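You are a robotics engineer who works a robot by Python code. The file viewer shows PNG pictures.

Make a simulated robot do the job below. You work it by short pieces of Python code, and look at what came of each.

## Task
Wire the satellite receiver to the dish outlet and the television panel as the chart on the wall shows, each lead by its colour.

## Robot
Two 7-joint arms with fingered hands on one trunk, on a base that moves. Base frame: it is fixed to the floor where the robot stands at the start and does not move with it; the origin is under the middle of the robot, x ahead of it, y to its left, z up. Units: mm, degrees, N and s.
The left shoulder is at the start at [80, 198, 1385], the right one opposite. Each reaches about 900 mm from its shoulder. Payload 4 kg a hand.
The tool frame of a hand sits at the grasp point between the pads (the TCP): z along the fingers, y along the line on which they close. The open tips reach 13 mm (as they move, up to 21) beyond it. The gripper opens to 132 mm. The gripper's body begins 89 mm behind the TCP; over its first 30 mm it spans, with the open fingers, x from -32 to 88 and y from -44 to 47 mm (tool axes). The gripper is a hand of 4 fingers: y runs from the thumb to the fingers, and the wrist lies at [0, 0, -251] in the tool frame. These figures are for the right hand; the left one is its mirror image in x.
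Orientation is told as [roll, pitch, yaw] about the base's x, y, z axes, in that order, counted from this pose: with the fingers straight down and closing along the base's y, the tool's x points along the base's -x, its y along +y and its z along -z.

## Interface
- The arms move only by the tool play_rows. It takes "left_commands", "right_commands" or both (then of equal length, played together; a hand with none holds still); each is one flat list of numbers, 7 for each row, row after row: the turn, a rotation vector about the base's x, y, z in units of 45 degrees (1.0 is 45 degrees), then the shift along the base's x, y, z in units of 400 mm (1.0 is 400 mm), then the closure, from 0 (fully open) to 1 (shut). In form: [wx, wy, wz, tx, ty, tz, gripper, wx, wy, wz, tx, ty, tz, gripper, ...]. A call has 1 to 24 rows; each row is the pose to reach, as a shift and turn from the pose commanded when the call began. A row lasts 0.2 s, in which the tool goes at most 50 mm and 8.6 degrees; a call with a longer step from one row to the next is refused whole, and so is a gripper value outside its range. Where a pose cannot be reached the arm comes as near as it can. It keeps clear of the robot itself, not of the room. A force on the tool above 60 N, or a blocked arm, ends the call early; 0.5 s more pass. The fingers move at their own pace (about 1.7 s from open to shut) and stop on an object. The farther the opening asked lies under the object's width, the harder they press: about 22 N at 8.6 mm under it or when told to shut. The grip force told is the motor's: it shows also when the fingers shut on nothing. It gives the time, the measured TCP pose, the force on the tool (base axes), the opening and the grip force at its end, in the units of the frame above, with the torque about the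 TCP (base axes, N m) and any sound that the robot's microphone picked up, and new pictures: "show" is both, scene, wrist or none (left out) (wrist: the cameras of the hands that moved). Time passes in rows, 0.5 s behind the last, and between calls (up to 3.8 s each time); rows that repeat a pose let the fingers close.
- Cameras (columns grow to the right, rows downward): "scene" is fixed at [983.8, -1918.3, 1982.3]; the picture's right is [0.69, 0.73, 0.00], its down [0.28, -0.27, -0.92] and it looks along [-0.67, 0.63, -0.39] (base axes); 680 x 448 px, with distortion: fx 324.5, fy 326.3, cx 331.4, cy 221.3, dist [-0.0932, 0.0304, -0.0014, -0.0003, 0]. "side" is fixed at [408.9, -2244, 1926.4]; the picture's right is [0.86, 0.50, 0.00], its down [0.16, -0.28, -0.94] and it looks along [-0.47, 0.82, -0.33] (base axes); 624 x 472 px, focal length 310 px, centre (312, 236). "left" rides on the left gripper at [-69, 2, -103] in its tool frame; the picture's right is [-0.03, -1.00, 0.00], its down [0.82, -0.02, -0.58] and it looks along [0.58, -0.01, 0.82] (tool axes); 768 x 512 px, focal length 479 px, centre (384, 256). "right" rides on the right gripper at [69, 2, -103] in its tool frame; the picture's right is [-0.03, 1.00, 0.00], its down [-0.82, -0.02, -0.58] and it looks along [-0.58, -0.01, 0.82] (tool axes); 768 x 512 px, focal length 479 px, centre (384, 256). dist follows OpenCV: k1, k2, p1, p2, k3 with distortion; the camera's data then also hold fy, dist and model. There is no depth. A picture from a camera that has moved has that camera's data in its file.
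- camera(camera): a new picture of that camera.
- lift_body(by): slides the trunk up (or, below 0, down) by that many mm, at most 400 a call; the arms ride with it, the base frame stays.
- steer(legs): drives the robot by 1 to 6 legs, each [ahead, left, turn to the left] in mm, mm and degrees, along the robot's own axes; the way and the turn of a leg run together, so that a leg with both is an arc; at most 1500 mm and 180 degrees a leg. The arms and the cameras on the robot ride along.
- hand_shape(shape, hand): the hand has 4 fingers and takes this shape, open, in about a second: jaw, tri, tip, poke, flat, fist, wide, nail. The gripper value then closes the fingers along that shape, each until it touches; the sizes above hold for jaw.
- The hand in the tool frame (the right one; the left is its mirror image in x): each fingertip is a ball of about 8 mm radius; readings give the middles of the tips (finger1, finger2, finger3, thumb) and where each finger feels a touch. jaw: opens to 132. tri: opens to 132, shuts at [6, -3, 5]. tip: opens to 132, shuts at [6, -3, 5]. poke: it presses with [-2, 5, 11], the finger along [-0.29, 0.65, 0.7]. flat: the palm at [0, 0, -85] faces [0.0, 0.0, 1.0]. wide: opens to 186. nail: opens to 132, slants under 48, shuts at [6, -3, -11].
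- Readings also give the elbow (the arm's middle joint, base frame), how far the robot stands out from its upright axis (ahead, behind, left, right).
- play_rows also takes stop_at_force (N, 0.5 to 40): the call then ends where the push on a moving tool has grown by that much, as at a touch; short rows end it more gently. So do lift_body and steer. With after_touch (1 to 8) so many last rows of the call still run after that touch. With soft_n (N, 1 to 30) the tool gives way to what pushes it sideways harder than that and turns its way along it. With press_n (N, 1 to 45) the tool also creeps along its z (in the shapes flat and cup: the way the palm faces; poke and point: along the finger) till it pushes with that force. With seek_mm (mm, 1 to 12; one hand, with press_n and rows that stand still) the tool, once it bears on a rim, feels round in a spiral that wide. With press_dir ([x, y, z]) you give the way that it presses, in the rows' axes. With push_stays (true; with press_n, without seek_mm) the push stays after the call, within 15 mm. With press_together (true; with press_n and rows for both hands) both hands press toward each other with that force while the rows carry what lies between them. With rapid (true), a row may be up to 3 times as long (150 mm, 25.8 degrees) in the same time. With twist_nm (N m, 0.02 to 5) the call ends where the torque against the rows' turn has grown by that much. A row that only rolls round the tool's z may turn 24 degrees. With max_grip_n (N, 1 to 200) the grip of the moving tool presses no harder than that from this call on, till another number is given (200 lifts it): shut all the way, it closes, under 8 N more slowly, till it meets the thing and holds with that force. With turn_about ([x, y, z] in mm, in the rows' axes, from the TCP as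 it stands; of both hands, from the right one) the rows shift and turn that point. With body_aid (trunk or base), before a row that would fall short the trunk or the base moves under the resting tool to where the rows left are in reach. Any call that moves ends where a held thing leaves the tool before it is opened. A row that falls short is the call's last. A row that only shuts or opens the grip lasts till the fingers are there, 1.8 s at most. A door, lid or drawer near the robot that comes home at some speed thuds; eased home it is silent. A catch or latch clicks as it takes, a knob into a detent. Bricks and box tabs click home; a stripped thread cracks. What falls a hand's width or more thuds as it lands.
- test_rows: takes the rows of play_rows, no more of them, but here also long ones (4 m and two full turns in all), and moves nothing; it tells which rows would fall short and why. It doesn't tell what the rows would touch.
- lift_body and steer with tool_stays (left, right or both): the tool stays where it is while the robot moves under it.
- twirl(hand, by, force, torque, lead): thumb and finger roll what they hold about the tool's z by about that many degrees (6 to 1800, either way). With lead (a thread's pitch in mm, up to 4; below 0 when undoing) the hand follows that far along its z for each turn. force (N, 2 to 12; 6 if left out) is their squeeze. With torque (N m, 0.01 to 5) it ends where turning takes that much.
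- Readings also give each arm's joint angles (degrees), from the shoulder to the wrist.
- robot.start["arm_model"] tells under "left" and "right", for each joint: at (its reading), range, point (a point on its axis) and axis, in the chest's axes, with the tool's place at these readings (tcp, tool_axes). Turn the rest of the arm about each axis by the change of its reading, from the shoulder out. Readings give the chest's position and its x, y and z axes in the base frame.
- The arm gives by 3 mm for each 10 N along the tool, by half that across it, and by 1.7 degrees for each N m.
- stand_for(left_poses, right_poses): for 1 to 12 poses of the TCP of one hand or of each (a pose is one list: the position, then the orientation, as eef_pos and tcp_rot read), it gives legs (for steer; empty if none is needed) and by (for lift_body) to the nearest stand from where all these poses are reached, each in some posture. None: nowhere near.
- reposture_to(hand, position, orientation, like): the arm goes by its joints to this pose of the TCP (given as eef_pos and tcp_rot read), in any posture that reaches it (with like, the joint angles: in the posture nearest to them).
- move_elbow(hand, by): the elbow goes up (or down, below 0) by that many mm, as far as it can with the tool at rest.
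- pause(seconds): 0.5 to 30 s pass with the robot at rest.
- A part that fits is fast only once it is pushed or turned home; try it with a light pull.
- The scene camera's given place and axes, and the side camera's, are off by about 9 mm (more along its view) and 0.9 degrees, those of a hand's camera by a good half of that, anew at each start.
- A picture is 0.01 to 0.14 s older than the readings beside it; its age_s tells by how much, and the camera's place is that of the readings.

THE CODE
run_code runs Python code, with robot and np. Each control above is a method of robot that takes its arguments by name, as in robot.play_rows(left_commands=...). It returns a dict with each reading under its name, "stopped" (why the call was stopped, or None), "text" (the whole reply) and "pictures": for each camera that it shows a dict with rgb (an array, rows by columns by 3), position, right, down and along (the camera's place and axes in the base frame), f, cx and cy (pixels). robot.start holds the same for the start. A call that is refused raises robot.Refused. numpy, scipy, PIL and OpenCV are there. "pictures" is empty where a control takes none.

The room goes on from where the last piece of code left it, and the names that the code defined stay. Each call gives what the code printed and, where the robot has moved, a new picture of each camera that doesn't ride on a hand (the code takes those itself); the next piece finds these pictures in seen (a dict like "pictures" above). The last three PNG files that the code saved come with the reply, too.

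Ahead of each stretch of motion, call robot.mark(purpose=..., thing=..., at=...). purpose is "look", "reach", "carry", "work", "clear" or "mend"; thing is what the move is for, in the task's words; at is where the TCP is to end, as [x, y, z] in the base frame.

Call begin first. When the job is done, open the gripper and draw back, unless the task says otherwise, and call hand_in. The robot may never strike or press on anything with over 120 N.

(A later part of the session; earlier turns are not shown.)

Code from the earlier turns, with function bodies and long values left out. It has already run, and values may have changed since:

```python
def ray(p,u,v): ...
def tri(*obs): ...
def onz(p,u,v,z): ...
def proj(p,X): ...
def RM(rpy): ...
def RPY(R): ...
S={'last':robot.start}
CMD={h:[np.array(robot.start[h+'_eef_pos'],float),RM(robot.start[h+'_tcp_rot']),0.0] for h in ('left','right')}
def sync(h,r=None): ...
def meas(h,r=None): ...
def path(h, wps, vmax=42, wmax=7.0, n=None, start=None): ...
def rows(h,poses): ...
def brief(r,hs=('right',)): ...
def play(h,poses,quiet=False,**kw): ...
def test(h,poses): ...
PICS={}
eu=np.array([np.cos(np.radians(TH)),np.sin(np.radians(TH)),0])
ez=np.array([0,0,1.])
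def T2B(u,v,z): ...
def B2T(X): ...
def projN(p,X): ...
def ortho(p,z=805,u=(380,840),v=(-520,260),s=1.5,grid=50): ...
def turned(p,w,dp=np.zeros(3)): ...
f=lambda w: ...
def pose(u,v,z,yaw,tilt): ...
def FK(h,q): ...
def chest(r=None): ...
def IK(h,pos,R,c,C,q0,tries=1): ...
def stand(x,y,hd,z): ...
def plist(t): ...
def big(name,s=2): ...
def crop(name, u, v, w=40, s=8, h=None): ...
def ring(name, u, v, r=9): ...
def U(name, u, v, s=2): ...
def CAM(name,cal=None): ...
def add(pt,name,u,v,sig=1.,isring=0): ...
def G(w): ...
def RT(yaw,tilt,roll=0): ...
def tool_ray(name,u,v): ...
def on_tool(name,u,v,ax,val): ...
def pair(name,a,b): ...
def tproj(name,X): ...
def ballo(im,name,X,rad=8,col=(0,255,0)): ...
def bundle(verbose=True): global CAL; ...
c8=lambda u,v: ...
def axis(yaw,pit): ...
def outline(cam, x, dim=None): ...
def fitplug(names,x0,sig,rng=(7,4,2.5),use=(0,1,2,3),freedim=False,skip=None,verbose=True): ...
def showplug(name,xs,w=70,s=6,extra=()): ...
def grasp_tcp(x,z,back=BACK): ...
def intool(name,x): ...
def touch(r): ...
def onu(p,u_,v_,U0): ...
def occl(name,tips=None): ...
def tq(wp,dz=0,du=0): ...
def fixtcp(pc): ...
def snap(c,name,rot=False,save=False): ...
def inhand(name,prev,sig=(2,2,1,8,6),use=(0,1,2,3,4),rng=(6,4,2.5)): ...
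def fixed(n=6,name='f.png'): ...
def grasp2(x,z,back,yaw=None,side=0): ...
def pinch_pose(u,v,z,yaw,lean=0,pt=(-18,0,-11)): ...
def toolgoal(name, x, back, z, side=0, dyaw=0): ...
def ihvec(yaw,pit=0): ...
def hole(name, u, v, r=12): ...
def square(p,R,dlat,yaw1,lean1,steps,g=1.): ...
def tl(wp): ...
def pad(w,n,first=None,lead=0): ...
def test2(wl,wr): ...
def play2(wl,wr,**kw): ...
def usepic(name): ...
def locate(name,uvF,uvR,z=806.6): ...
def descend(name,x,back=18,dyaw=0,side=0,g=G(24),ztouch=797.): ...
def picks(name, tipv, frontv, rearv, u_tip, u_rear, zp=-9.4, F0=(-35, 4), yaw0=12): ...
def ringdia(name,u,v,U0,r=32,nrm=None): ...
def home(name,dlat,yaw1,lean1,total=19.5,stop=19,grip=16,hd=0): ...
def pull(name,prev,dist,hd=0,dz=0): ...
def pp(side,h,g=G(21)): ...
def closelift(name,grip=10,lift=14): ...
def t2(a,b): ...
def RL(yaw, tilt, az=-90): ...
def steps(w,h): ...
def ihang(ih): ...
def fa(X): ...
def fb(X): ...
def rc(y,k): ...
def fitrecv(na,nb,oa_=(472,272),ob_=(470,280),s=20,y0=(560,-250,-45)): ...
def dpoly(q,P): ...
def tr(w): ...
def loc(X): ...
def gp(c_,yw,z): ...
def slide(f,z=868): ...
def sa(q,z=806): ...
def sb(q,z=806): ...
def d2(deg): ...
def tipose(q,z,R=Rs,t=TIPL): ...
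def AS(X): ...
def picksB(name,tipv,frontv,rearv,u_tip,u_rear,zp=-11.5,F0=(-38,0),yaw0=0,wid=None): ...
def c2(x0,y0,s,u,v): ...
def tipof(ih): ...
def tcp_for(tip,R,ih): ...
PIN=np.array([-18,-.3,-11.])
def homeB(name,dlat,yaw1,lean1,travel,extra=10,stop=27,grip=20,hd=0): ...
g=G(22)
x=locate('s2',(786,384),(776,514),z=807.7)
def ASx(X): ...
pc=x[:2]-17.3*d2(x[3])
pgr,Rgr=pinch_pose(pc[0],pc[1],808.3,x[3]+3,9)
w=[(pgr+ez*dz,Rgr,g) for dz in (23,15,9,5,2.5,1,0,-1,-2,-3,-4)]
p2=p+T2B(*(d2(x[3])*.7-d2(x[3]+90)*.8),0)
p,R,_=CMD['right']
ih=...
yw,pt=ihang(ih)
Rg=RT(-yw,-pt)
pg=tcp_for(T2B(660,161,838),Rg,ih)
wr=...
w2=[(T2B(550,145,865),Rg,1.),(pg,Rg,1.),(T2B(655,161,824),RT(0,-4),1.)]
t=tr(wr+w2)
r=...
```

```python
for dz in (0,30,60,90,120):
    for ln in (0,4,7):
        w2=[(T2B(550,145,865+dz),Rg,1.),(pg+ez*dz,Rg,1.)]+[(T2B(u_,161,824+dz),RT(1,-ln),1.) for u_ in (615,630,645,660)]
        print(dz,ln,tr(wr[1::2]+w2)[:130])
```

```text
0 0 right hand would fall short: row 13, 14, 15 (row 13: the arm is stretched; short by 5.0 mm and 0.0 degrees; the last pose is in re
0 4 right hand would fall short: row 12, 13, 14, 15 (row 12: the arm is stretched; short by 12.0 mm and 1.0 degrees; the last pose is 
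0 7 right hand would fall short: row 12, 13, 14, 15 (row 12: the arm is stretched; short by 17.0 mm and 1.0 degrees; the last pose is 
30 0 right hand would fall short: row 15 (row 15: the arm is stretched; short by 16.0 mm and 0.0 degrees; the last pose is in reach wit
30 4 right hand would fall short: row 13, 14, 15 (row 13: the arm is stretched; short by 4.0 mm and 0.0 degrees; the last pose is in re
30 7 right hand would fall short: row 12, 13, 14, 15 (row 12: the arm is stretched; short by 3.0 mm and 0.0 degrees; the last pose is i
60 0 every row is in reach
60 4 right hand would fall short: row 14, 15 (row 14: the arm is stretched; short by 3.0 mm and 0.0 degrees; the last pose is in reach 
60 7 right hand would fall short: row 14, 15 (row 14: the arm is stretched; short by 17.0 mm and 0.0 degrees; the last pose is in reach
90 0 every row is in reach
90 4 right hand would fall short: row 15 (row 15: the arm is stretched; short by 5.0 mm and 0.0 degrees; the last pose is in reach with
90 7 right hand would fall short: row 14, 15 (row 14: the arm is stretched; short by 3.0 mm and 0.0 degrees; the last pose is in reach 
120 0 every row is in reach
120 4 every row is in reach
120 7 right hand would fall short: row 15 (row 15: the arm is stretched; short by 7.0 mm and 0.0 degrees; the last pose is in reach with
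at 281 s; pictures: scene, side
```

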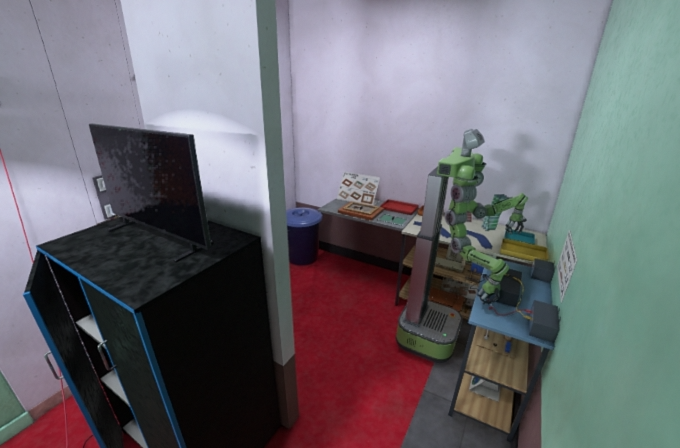

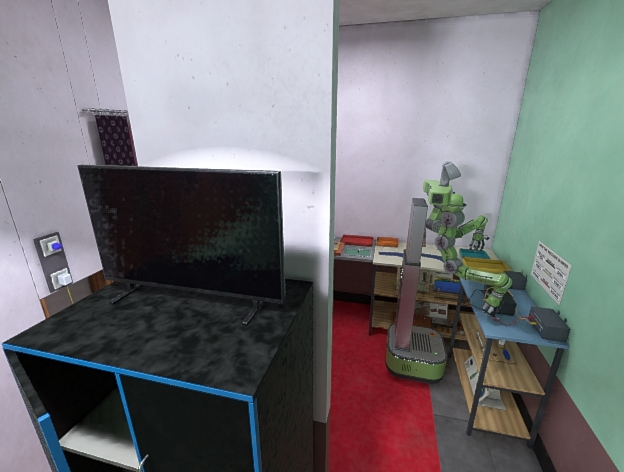

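```python
DZ=145
wr=path('right',[(T2B(422,-360,885),RT(-47,-8),1.),(T2B(418,-200,903),RT(-38,-8),1.),(T2B(424,-50,902),RT(-20,-8),1.),(T2B(480,70,940),RT(-5,-7),1.),(T2B(570,155,832+DZ),Rg,1.)],n=22,vmax=35)
print(steps(wr,'right'),tr(wr))
print(tr(wr[1::2]+[(pg+ez*DZ,Rg,1.)]+[(T2B(u_,161,824+DZ),RT(1,-5),1.) for u_ in (615,630,645,662)]))
pl_,Rl_,gl=CMD['left']
print(t2([tuple(CMD['left'])]*11+[(pl_+ez*z_,Rl_,gl) for z_ in (50,100,DZ)],wr[1::2]+[wr[-1]]*2+[(T2B(662,161,824+DZ),RT(1,-5),1.)]))
```

```text
(np.float64(31.57320060667456), np.float64(3.785672687191241)) every row is in reach
every row is in reach
left hand would fall short: row 14 (row 14: joint 3, 6 at its end (1 is at the shoulder); short by 47.0 mm and 0.0 degrees; the last pose is in reach
at 281 s; pictures: scene, side
```

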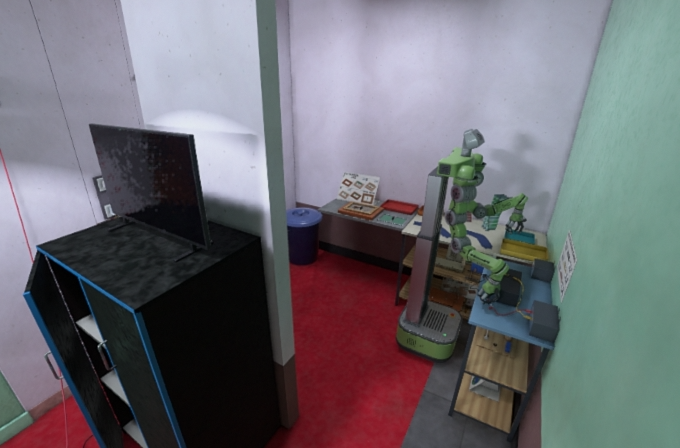

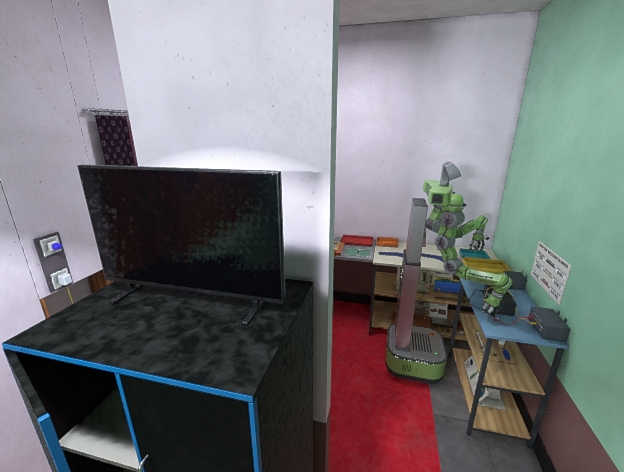

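```python
wr=path('right',[(T2B(422,-360,885),RT(-47,-8),1.),(T2B(418,-200,903),RT(-38,-8),1.),(T2B(424,-50,902),RT(-20,-8),1.),(T2B(475,62,935),RT(-6,-7),1.)],n=18,vmax=35)
LUP=(T2B(515,400,1105),RT(-50,25),gl)
wl=pad(path('left',[LUP],n=12),18,first=tuple(CMD['left']),lead=6)
t=t2(wl+[LUP]*2,wr+[(T2B(570,155,832+DZ),Rg,1.),(T2B(662,161,824+DZ),RT(1,-5),1.)]);print(steps(wr,'right'),steps(wl,'left'),t)
if t.startswith('every'):
    robot.mark(purpose='carry',thing='black lead',at=[float(v) for v in pg])
    r=play2(wl,wr);touch(r)
    snap('right','s5');big('s5');fixed(12)
```

```text
(np.float64(30.76419657025336), np.float64(3.6886719262402043)) (np.float64(12.941721081870279), np.float64(2.3753600921428655)) left hand would fall short: row 18, 19, 20 (row 18: joint 3, 6 at its end (1 is at the shoulder); short by 7.0 mm and 1.0 degrees; the last pose is in
at 281 s; pictures: scene, side
```

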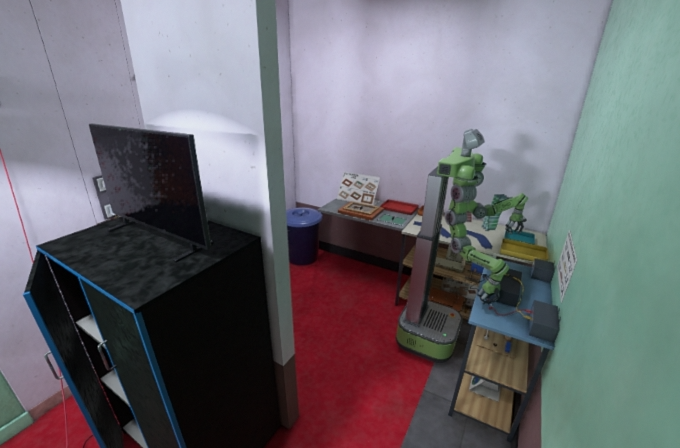

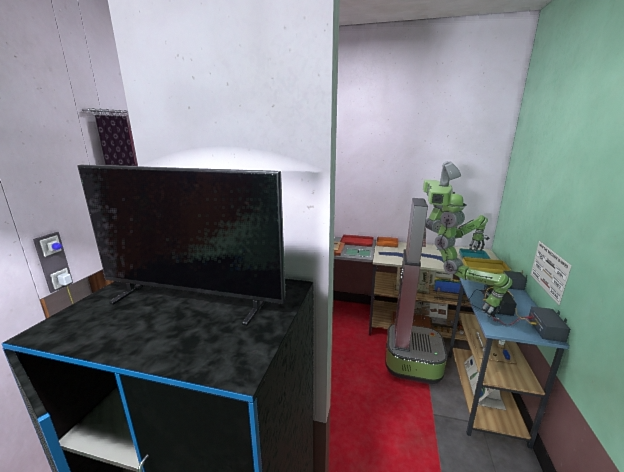

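```python
LUP=(T2B(530,400,1105),RL(-50,20,15),gl)
wl=pad(path('left',[LUP],n=12),18,first=tuple(CMD['left']),lead=6)
t=t2(wl+[LUP]*2,wr+[(T2B(570,155,832+DZ),Rg,1.),(T2B(662,161,824+DZ),RT(1,-5),1.)]);print(steps(wr,'right'),steps(wl,'left'),t)
if t.startswith('every'):
    robot.mark(purpose='carry',thing='black lead',at=[float(v) for v in pg])
    r=play2(wl,wr);touch(r)
    snap('right','s5');big('s5');fixed(12)
```

```text
(np.float64(30.76419657025336), np.float64(3.6886719262402043)) (np.float64(12.97563856085165), np.float64(1.9203231463360515)) every row is in reach
t 286.1 stopped None
left pos [396.8, 534.5, 1105.7] rot [18.3, -8.1, -34.9] F [-0.1, 0.0, 0.2] T [0.01, -0.05, 0.02] w 46.1 g 0.0 q [31.2, -29.0, 78.5, 86.8, 118.3, 157.2, 124.9] elb [142.5, 306.3, 1152.4]
right pos [438.2, 194.6, 935.0] rot [0.0, 7.3, 10.2] F [-0.3, 0.9, 0.3] T [0.02, 0.02, 0.02] w 0.0 g 11.9 q [-36.0, -7.8, 44.4, 77.2, 109.1, 165.7, 58.2] elb [271.0, -38.7, 1097.5]
tips [[18.2, 5.5, -9.4], [-17.5, 11.5, -12.0], [-17.9, -12.0, -11.5], [18.6, -4.9, -9.7]] ['right_touch: [-, [-18.1, 6.4, -11.5], [-18.6, -6.0, -11.7], -]']
at 286 s; pictures: scene, side, s5.png, f.png
```

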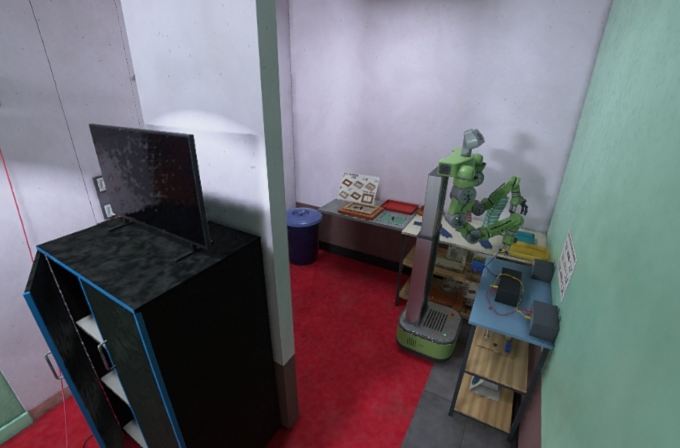

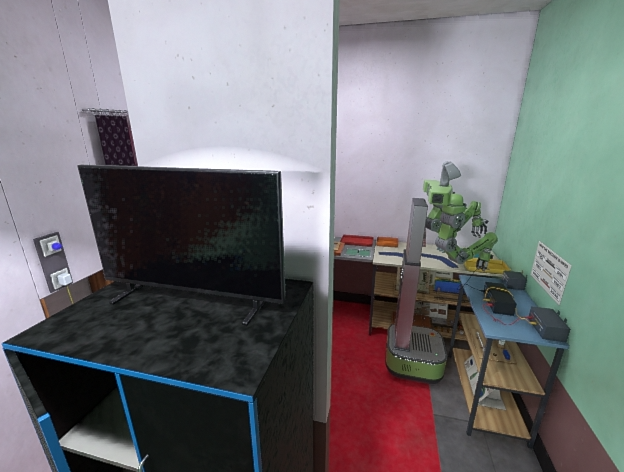

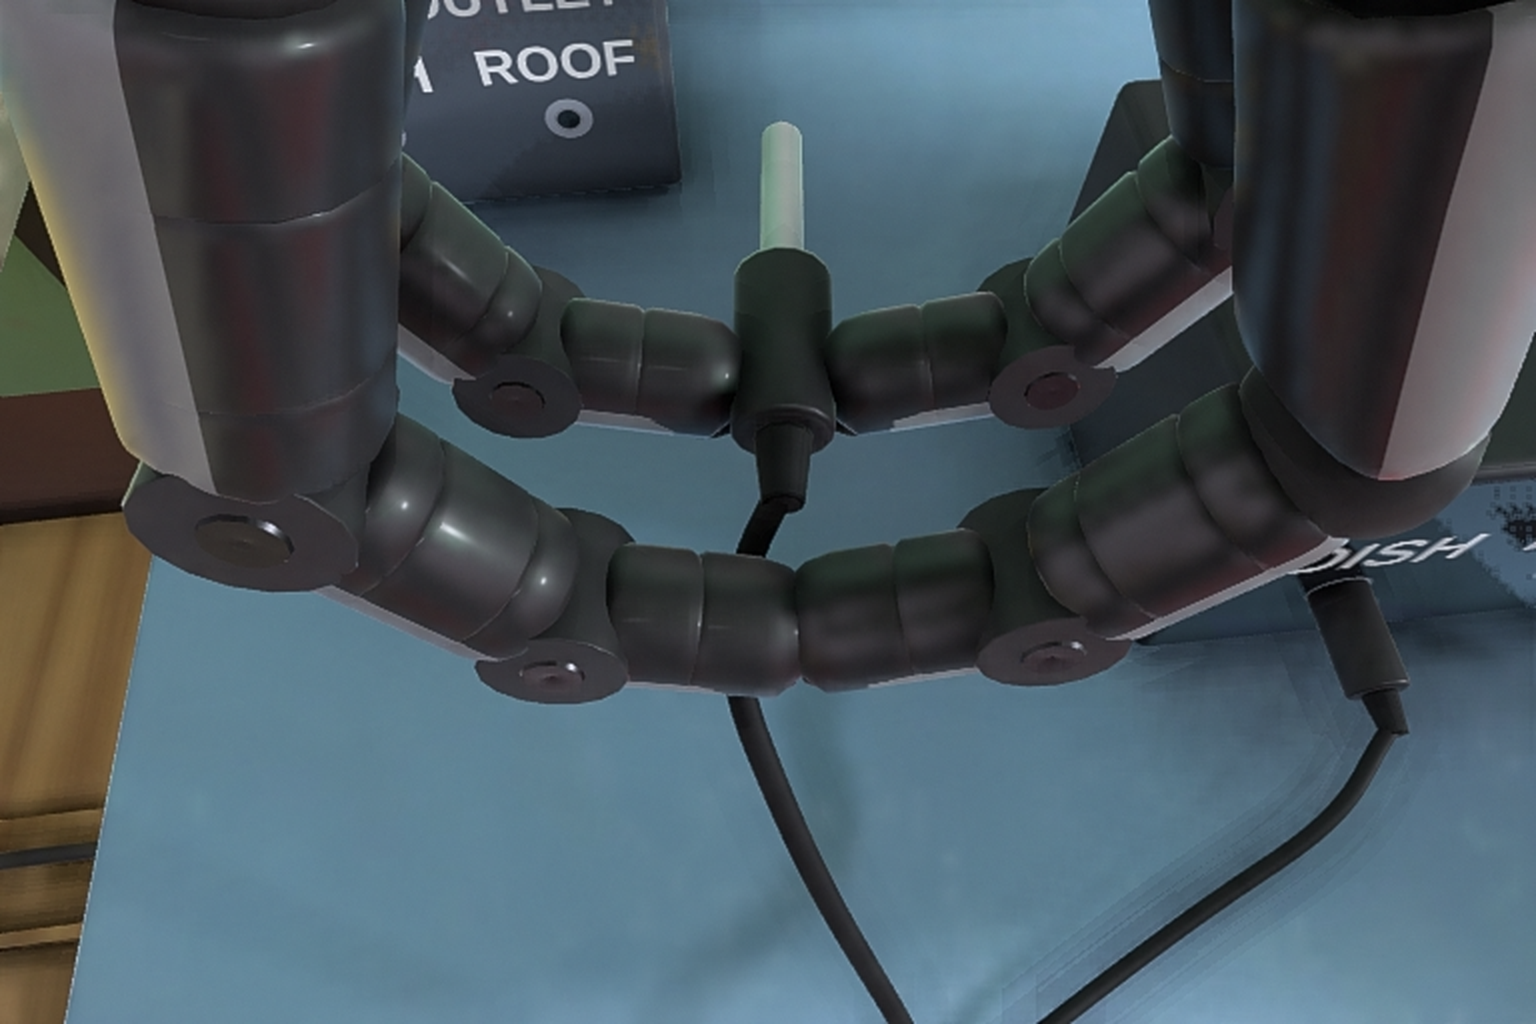

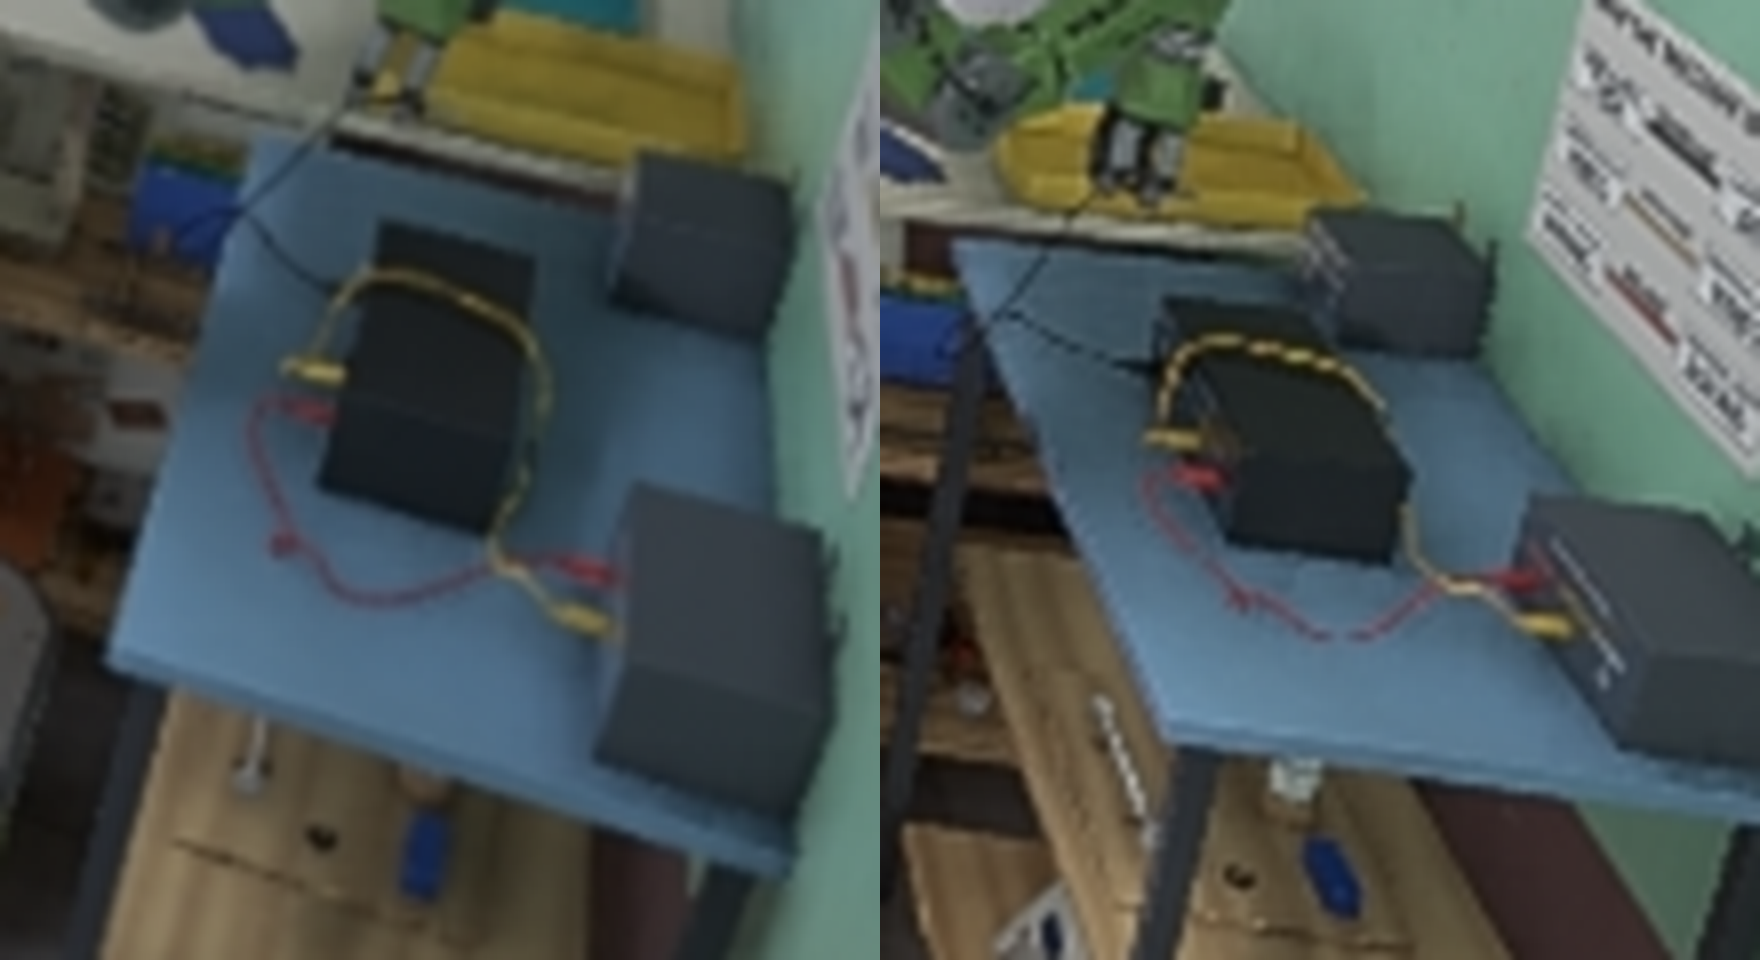

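```python
wr=path('right',[(T2B(575,157,836+DZ),Rg,1.)],n=7)
r=play('right',wr);touch(r)
print([l for l in r['text'].split('\n') if 'chest pos' in l or 'trunk' in l])
if np.linalg.norm(r['right_ft_force'])<2.5:
    r=robot.lift_body(by=-DZ);S['last']=r;print(r['stopped']);sync('left');sync('right');brief(r,('left','right'));touch(r)
    print([l for l in r['text'].split('\n') if 'chest pos' in l or 'trunk' in l])
snap('right','s6');big('s6');fixed()
print(B2T(CMD['right'][0]))
```

```text
t 288.1 stopped None
right pos [505.9, 313.1, 981.8] rot [-0.2, 7.1, 17.7] F [-0.6, -0.4, -1.0] T [0.0, 0.02, 0.02] w 0.0 g 12.1 q [-38.5, 29.6, 24.6, 56.5, 117.1, 155.9, 61.7] elb [345.0, 74.6, 1162.2]
tips [[18.2, 5.5, -9.4], [-17.5, 11.5, -12.0], [-17.9, -12.0, -11.5], [18.6, -4.9, -9.7]] ['right_touch: [-, [-17.7, 7.3, -11.8], [-18.4, -7.8, -11.4], -]']
['trunk travel left (down, up): [-788.0, 52.0]', 'chest position: [95.1, 52.5, 1379.9]']
None
t 290.4 stopped None
left pos [396.7, 536.0, 960.6] rot [18.2, -8.2, -34.7] F [1.1, -0.4, 0.0] T [0.0, 0.02, -0.01] w 46.1 g 0.2 q [31.1, -28.2, 77.5, 87.3, 118.0, 157.5, 124.7] elb [142.8, 311.2, 1004.7]
right pos [505.5, 311.9, 837.2] rot [-0.2, 7.1, 17.7] F [-0.1, -0.3, -0.5] T [0.01, 0.0, -0.01] w 0.0 g 12.3 q [-38.4, 30.3, 23.0, 57.6, 116.8, 156.2, 61.3] elb [345.8, 73.7, 1018.4]
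tips [[18.2, 5.5, -9.4], [-17.5, 11.5, -12.0], [-17.9, -12.0, -11.5], [18.6, -4.9, -9.7]] ['right_touch: [-, [-18.2, 6.7, -12.5], [-18.8, -7.3, -11.3], -]']
['trunk travel left (down, up): [-643.0, 197.0]', 'chest position: [93.3, 51.4, 1236.5]']
[573.  156.5 837.2]
at 290 s; pictures: scene, side, s6.png, f.png
```

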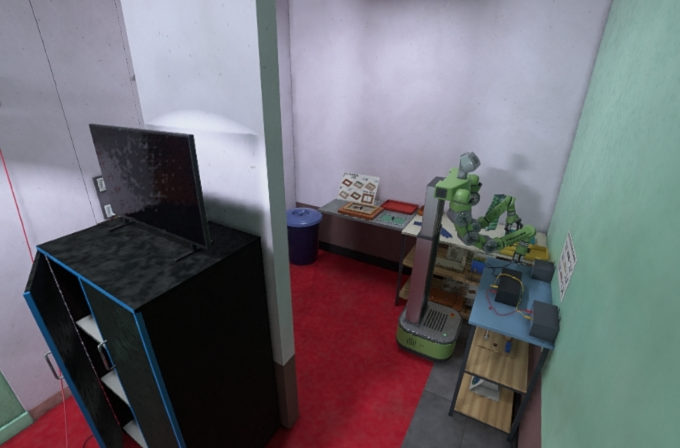

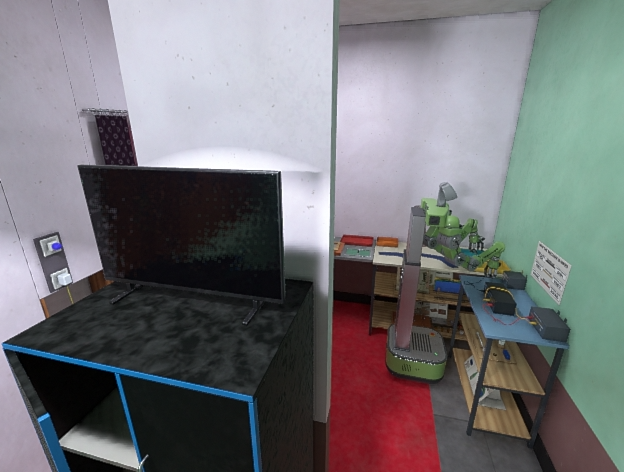

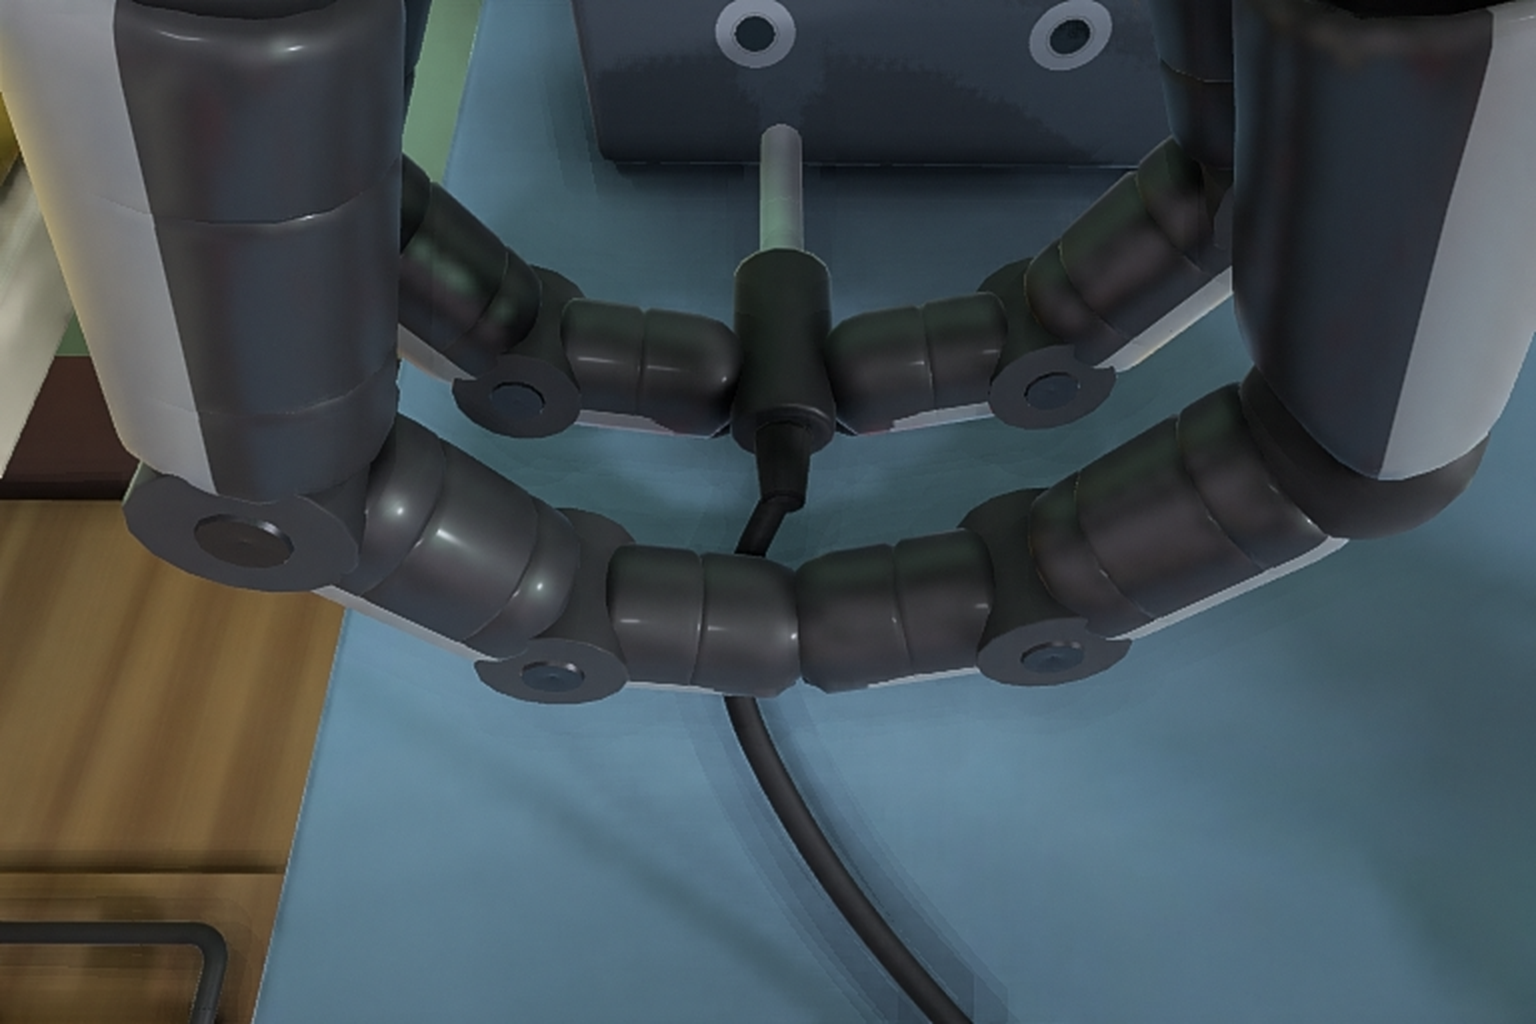

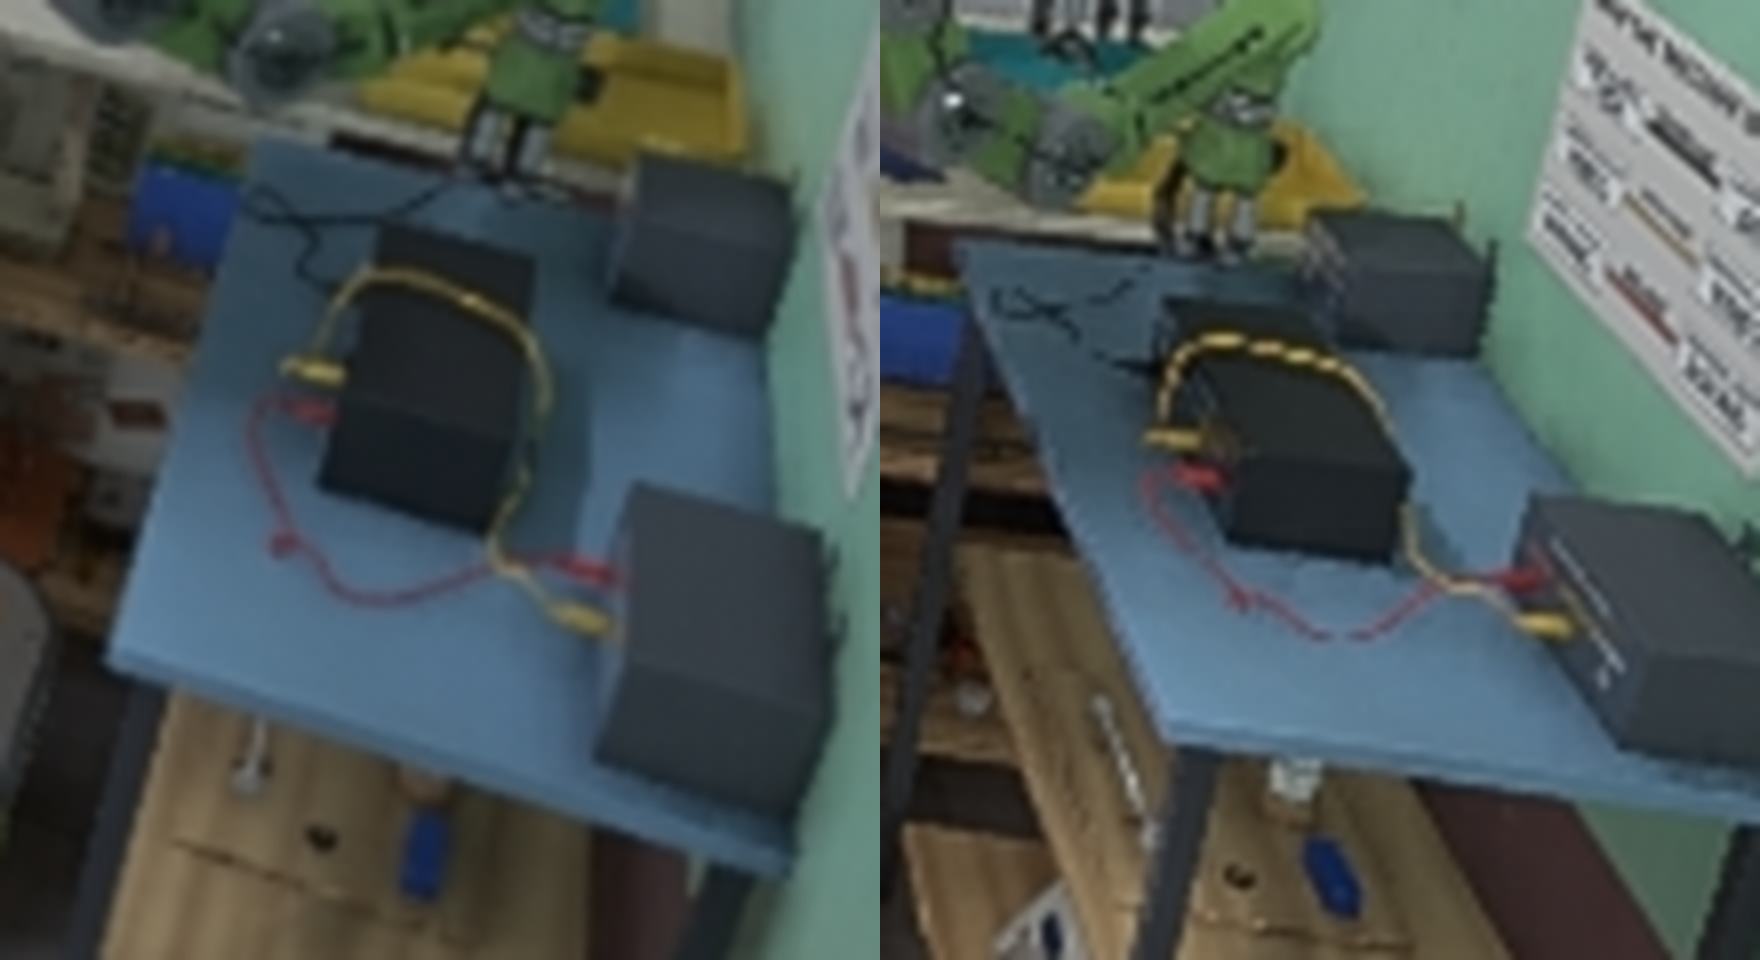

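```python
crop('s6',390,150,70,5,h=110).point(lambda v:min(255,int(255*(v/255)**.7))).save('z0.png')
h=hole('s6',755,34,r=14);print(h)
for U0 in (678,680,682): print(U0,B2T(onu(*U('s6',h[0],h[1]),U0)))
print('bottom edge',B2T(onz(*U('s6',620,162),801)),B2T(onz(*U('s6',1120,167),801)))
ih=picksB('s6',124,248.5,405,781,783.5,zp=-11);yw,pt=ihang(ih);usepic('s6')
H=onu(*U('s6',h[0],h[1]),680.5);R1=RT(-yw,-pt);p1=tcp_for(H-eu*11+ez*.5,R1,ih)
wr=path('right',[(p1,R1,1.)],n=5)
print(tr(wr+[(p1+eu*52,RT(-yw,-4),1.)]))
r=play('right',wr);touch(r)
ims=[robot.camera(camera='right')['pictures']['right']['rgb'].astype(float) for _ in range(6)]
snap('right','s7');PICS['s7']['rgb']=np.mean(ims,0).astype(np.uint8);big('s7')
crop('s7',390,125,70,5,h=110).point(lambda v:min(255,int(255*(v/255)**.7))).save('z.png')
```

```text
(755.0598468780518, 34.2442512512207, array([17.9, 19.9]))
678 [678.  163.2 837.1]
680 [680.  163.2 835.7]
682 [682.  163.2 834.3]
bottom edge [684.8 193.4 801. ] [683.9  82.3 801. ]
F [-34.5  -0.1 -13.1] yaw,pitch [-1.4  7.4] res [ 0.5 -1.3  0.7 -0.   0. ] tip [-64.7  -0.8 -17.1] width px 96.4
every row is in reach
t 291.8 stopped None
right pos [531.4, 324.7, 826.3] rot [-0.3, 7.4, 18.2] F [-0.2, 0.3, -1.5] T [-0.03, -0.04, 0.04] w 0.0 g 12.1 q [-36.9, 40.0, 12.5, 53.5, 125.8, 145.2, 68.2] elb [362.5, 85.1, 1032.5]
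tips [[18.2, 5.5, -9.4], [-17.5, 11.5, -12.0], [-17.9, -12.0, -11.5], [18.6, -4.9, -9.7]] ['right_touch: [-, [-17.3, 6.8, -12.8], [-18.9, -6.3, -12.4], -]']
at 292 s; pictures: scene, side, z0.png, s7.png, z.png
```

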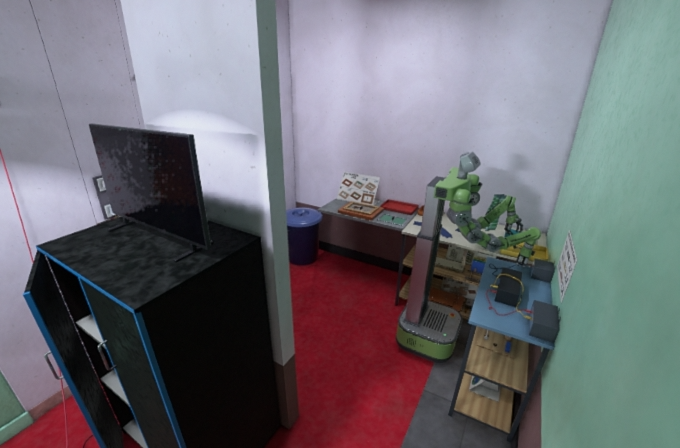

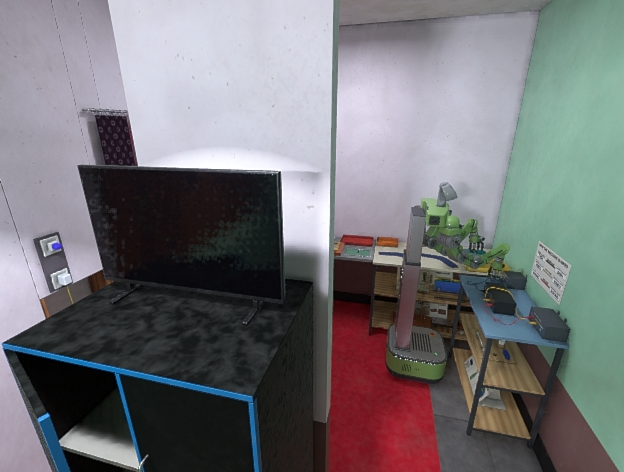

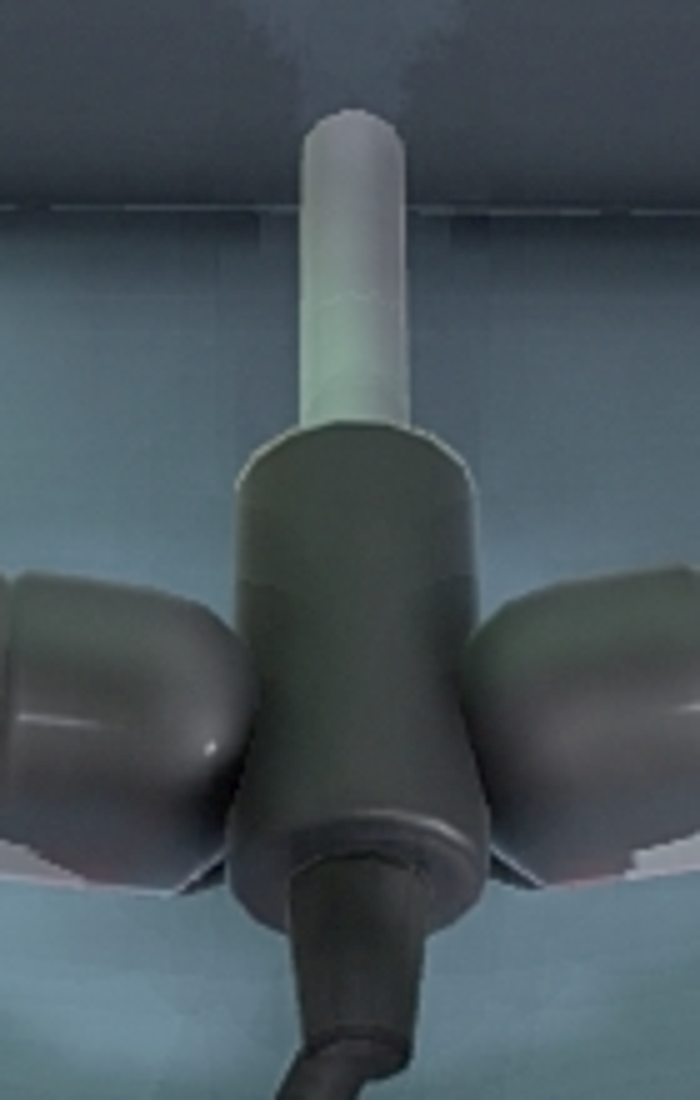

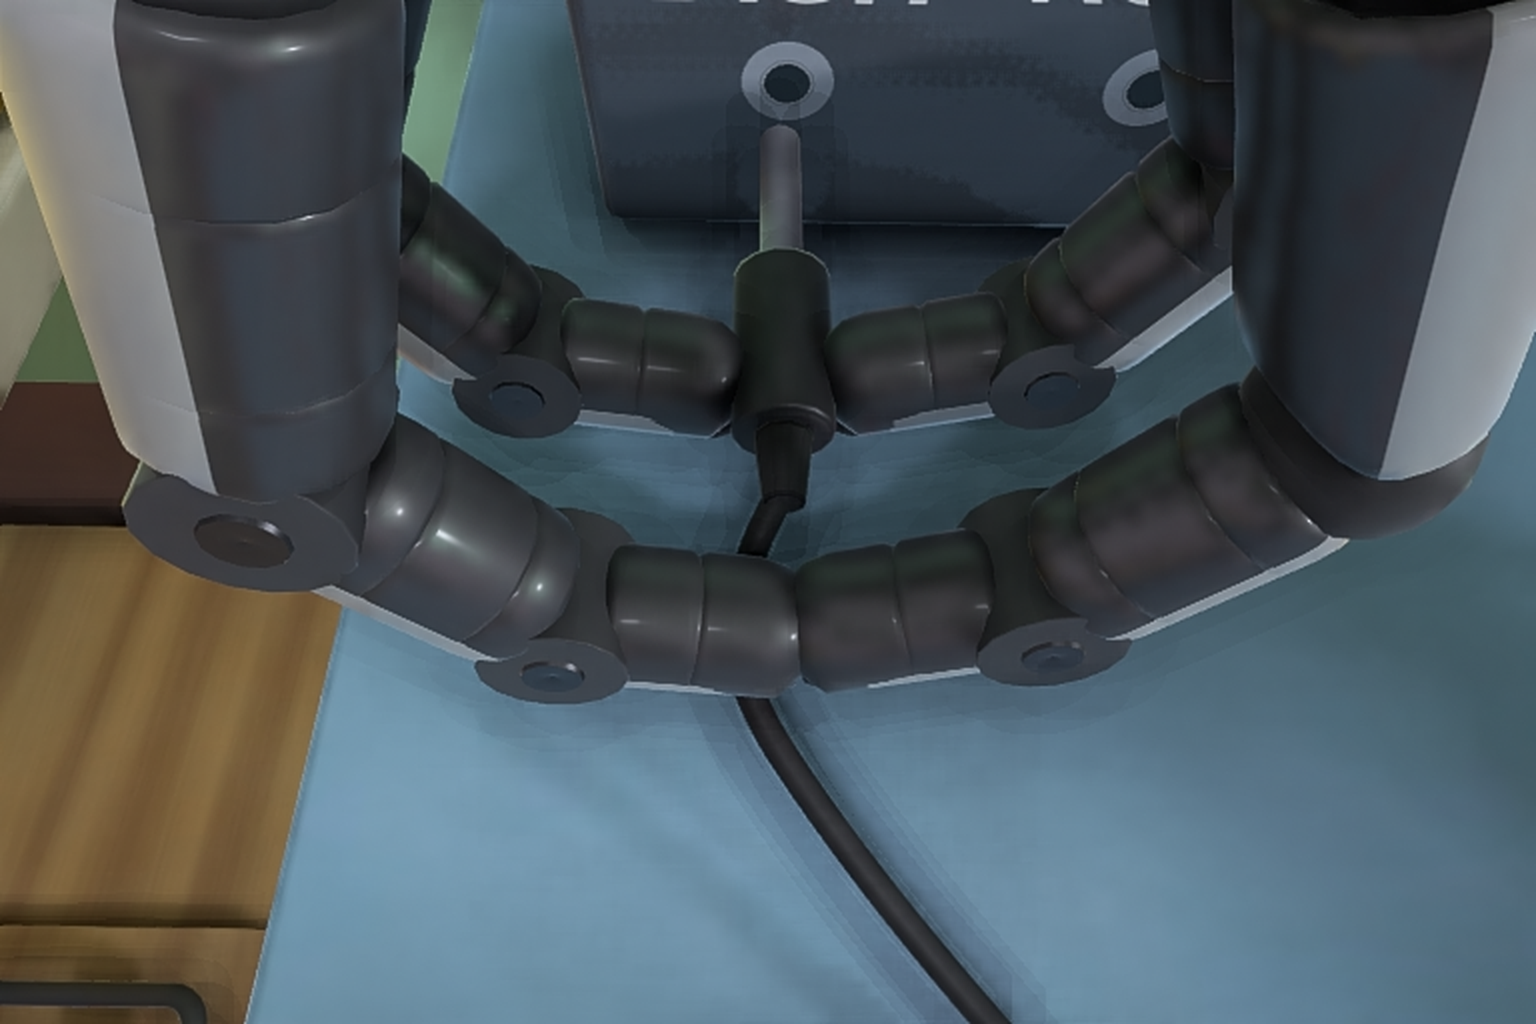

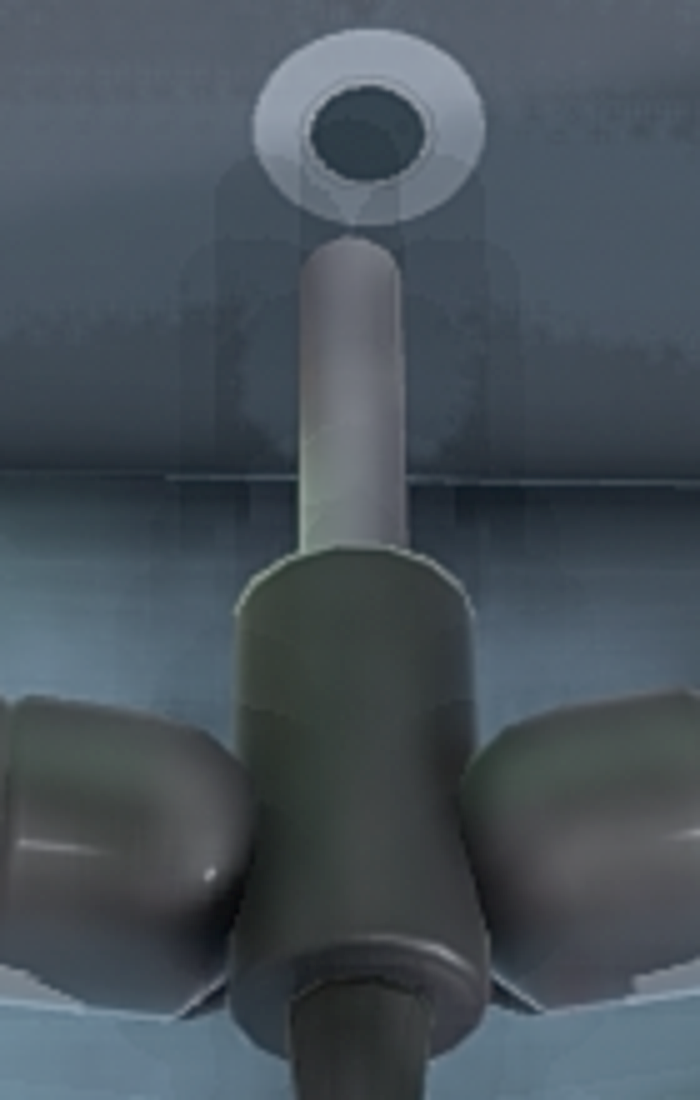

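```python
h=hole('s7',787,83,r=15);print(h)
for U0 in (678,680,682,684): print(U0,ringdia('s7',h[0],h[1],U0,r=30),B2T(onu(*U('s7',h[0],h[1]),U0)))
print('bottom edge',B2T(onz(*U('s7',720,221),801)),B2T(onz(*U('s7',1000,225),801)))
ih=picksB('s7',c2(320,15,5,0,236)[1],c2(320,15,5,0,546)[1],c2(320,15,5,0,935)[1],c2(320,15,5,351,0)[0],c2(320,15,5,360,0)[0],zp=-11)
p,R=PICS['s7']['tcp'];print('tip',B2T(p+R@tipof(ih)))
```

```text
(787.7844257354736, 87.27433013916016, array([21.6, 25.1]))
678 (array([161.9, 835. ,   7.4]), np.float64(544.649614592246)) [678.  161.8 834.2]
680 (array([161.8, 833.4,   7.5]), np.float64(544.649614592246)) [680.  161.7 832.6]
682 (array([161.8, 831.9,   7.6]), np.float64(544.649614592246)) [682.  161.7 831. ]
684 (array([161.7, 830.3,   7.7]), np.float64(544.649614592246)) [684.  161.7 829.5]
bottom edge [681.4 174.  801. ] [681.3 119.5 801. ]
F [-34.6  -0.1 -13.1] yaw,pitch [-1.3  7.2] res [ 0.6 -1.5  0.8 -0.   0. ] tip [-64.8  -0.8 -16.9] width px 96.3
tip [668.1 163.  833.7]
at 292 s; pictures: none, as the robot has not moved
```

```python
H=onu(*U('s7',787.2,83.2),681);print(B2T(H))
yw,pt=ihang(ih);usepic('s7');R1=RT(-yw,-pt);a=axis(0,0)
w=[(tcp_for(H+a*s+ez*.4,R1,ih),R1,1.) for s in (-10,-6,-3,-1,1,3,5,7)]
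robot.mark(purpose='work',thing='black lead',at=[float(v) for v in w[-1][0]+a*24])
r=play('right',w,stop_at_force=4);touch(r);print('F table',B2T(np.array(r['right_ft_force'])))
snap('right','s8');big('s8');crop('s8',390,125,70,5,h=110).point(lambda v:min(255,int(255*(v/255)**.7))).save('z.png')
p,R=PICS['s8']['tcp'];print('tip',B2T(p+R@tipof(ih)),'pinch',B2T(p+R@PIN))
```

```text
[681.  161.8 832.6]
t 293.7 stopped None
right pos [551.3, 329.9, 825.9] rot [0.1, 7.1, 17.4] F [-0.3, 0.3, -0.5] T [-0.04, -0.02, -0.01] w 0.0 g 11.7 q [-35.6, 45.0, 8.5, 50.2, 130.1, 139.7, 71.7] elb [378.2, 94.5, 1046.9]
tips [[18.2, 5.5, -9.4], [-17.5, 11.5, -12.0], [-17.9, -12.0, -11.5], [18.6, -4.9, -9.7]] ['right_touch: [-, [-18.2, 7.7, -11.4], [-19.1, -7.2, -12.6], -]']
F table [-0.2  0.4 -0.5]
tip [688.2 161.4 834.8] pinch [641.1 161.  834.7]
at 294 s; pictures: scene, side, s8.png, z.png
```

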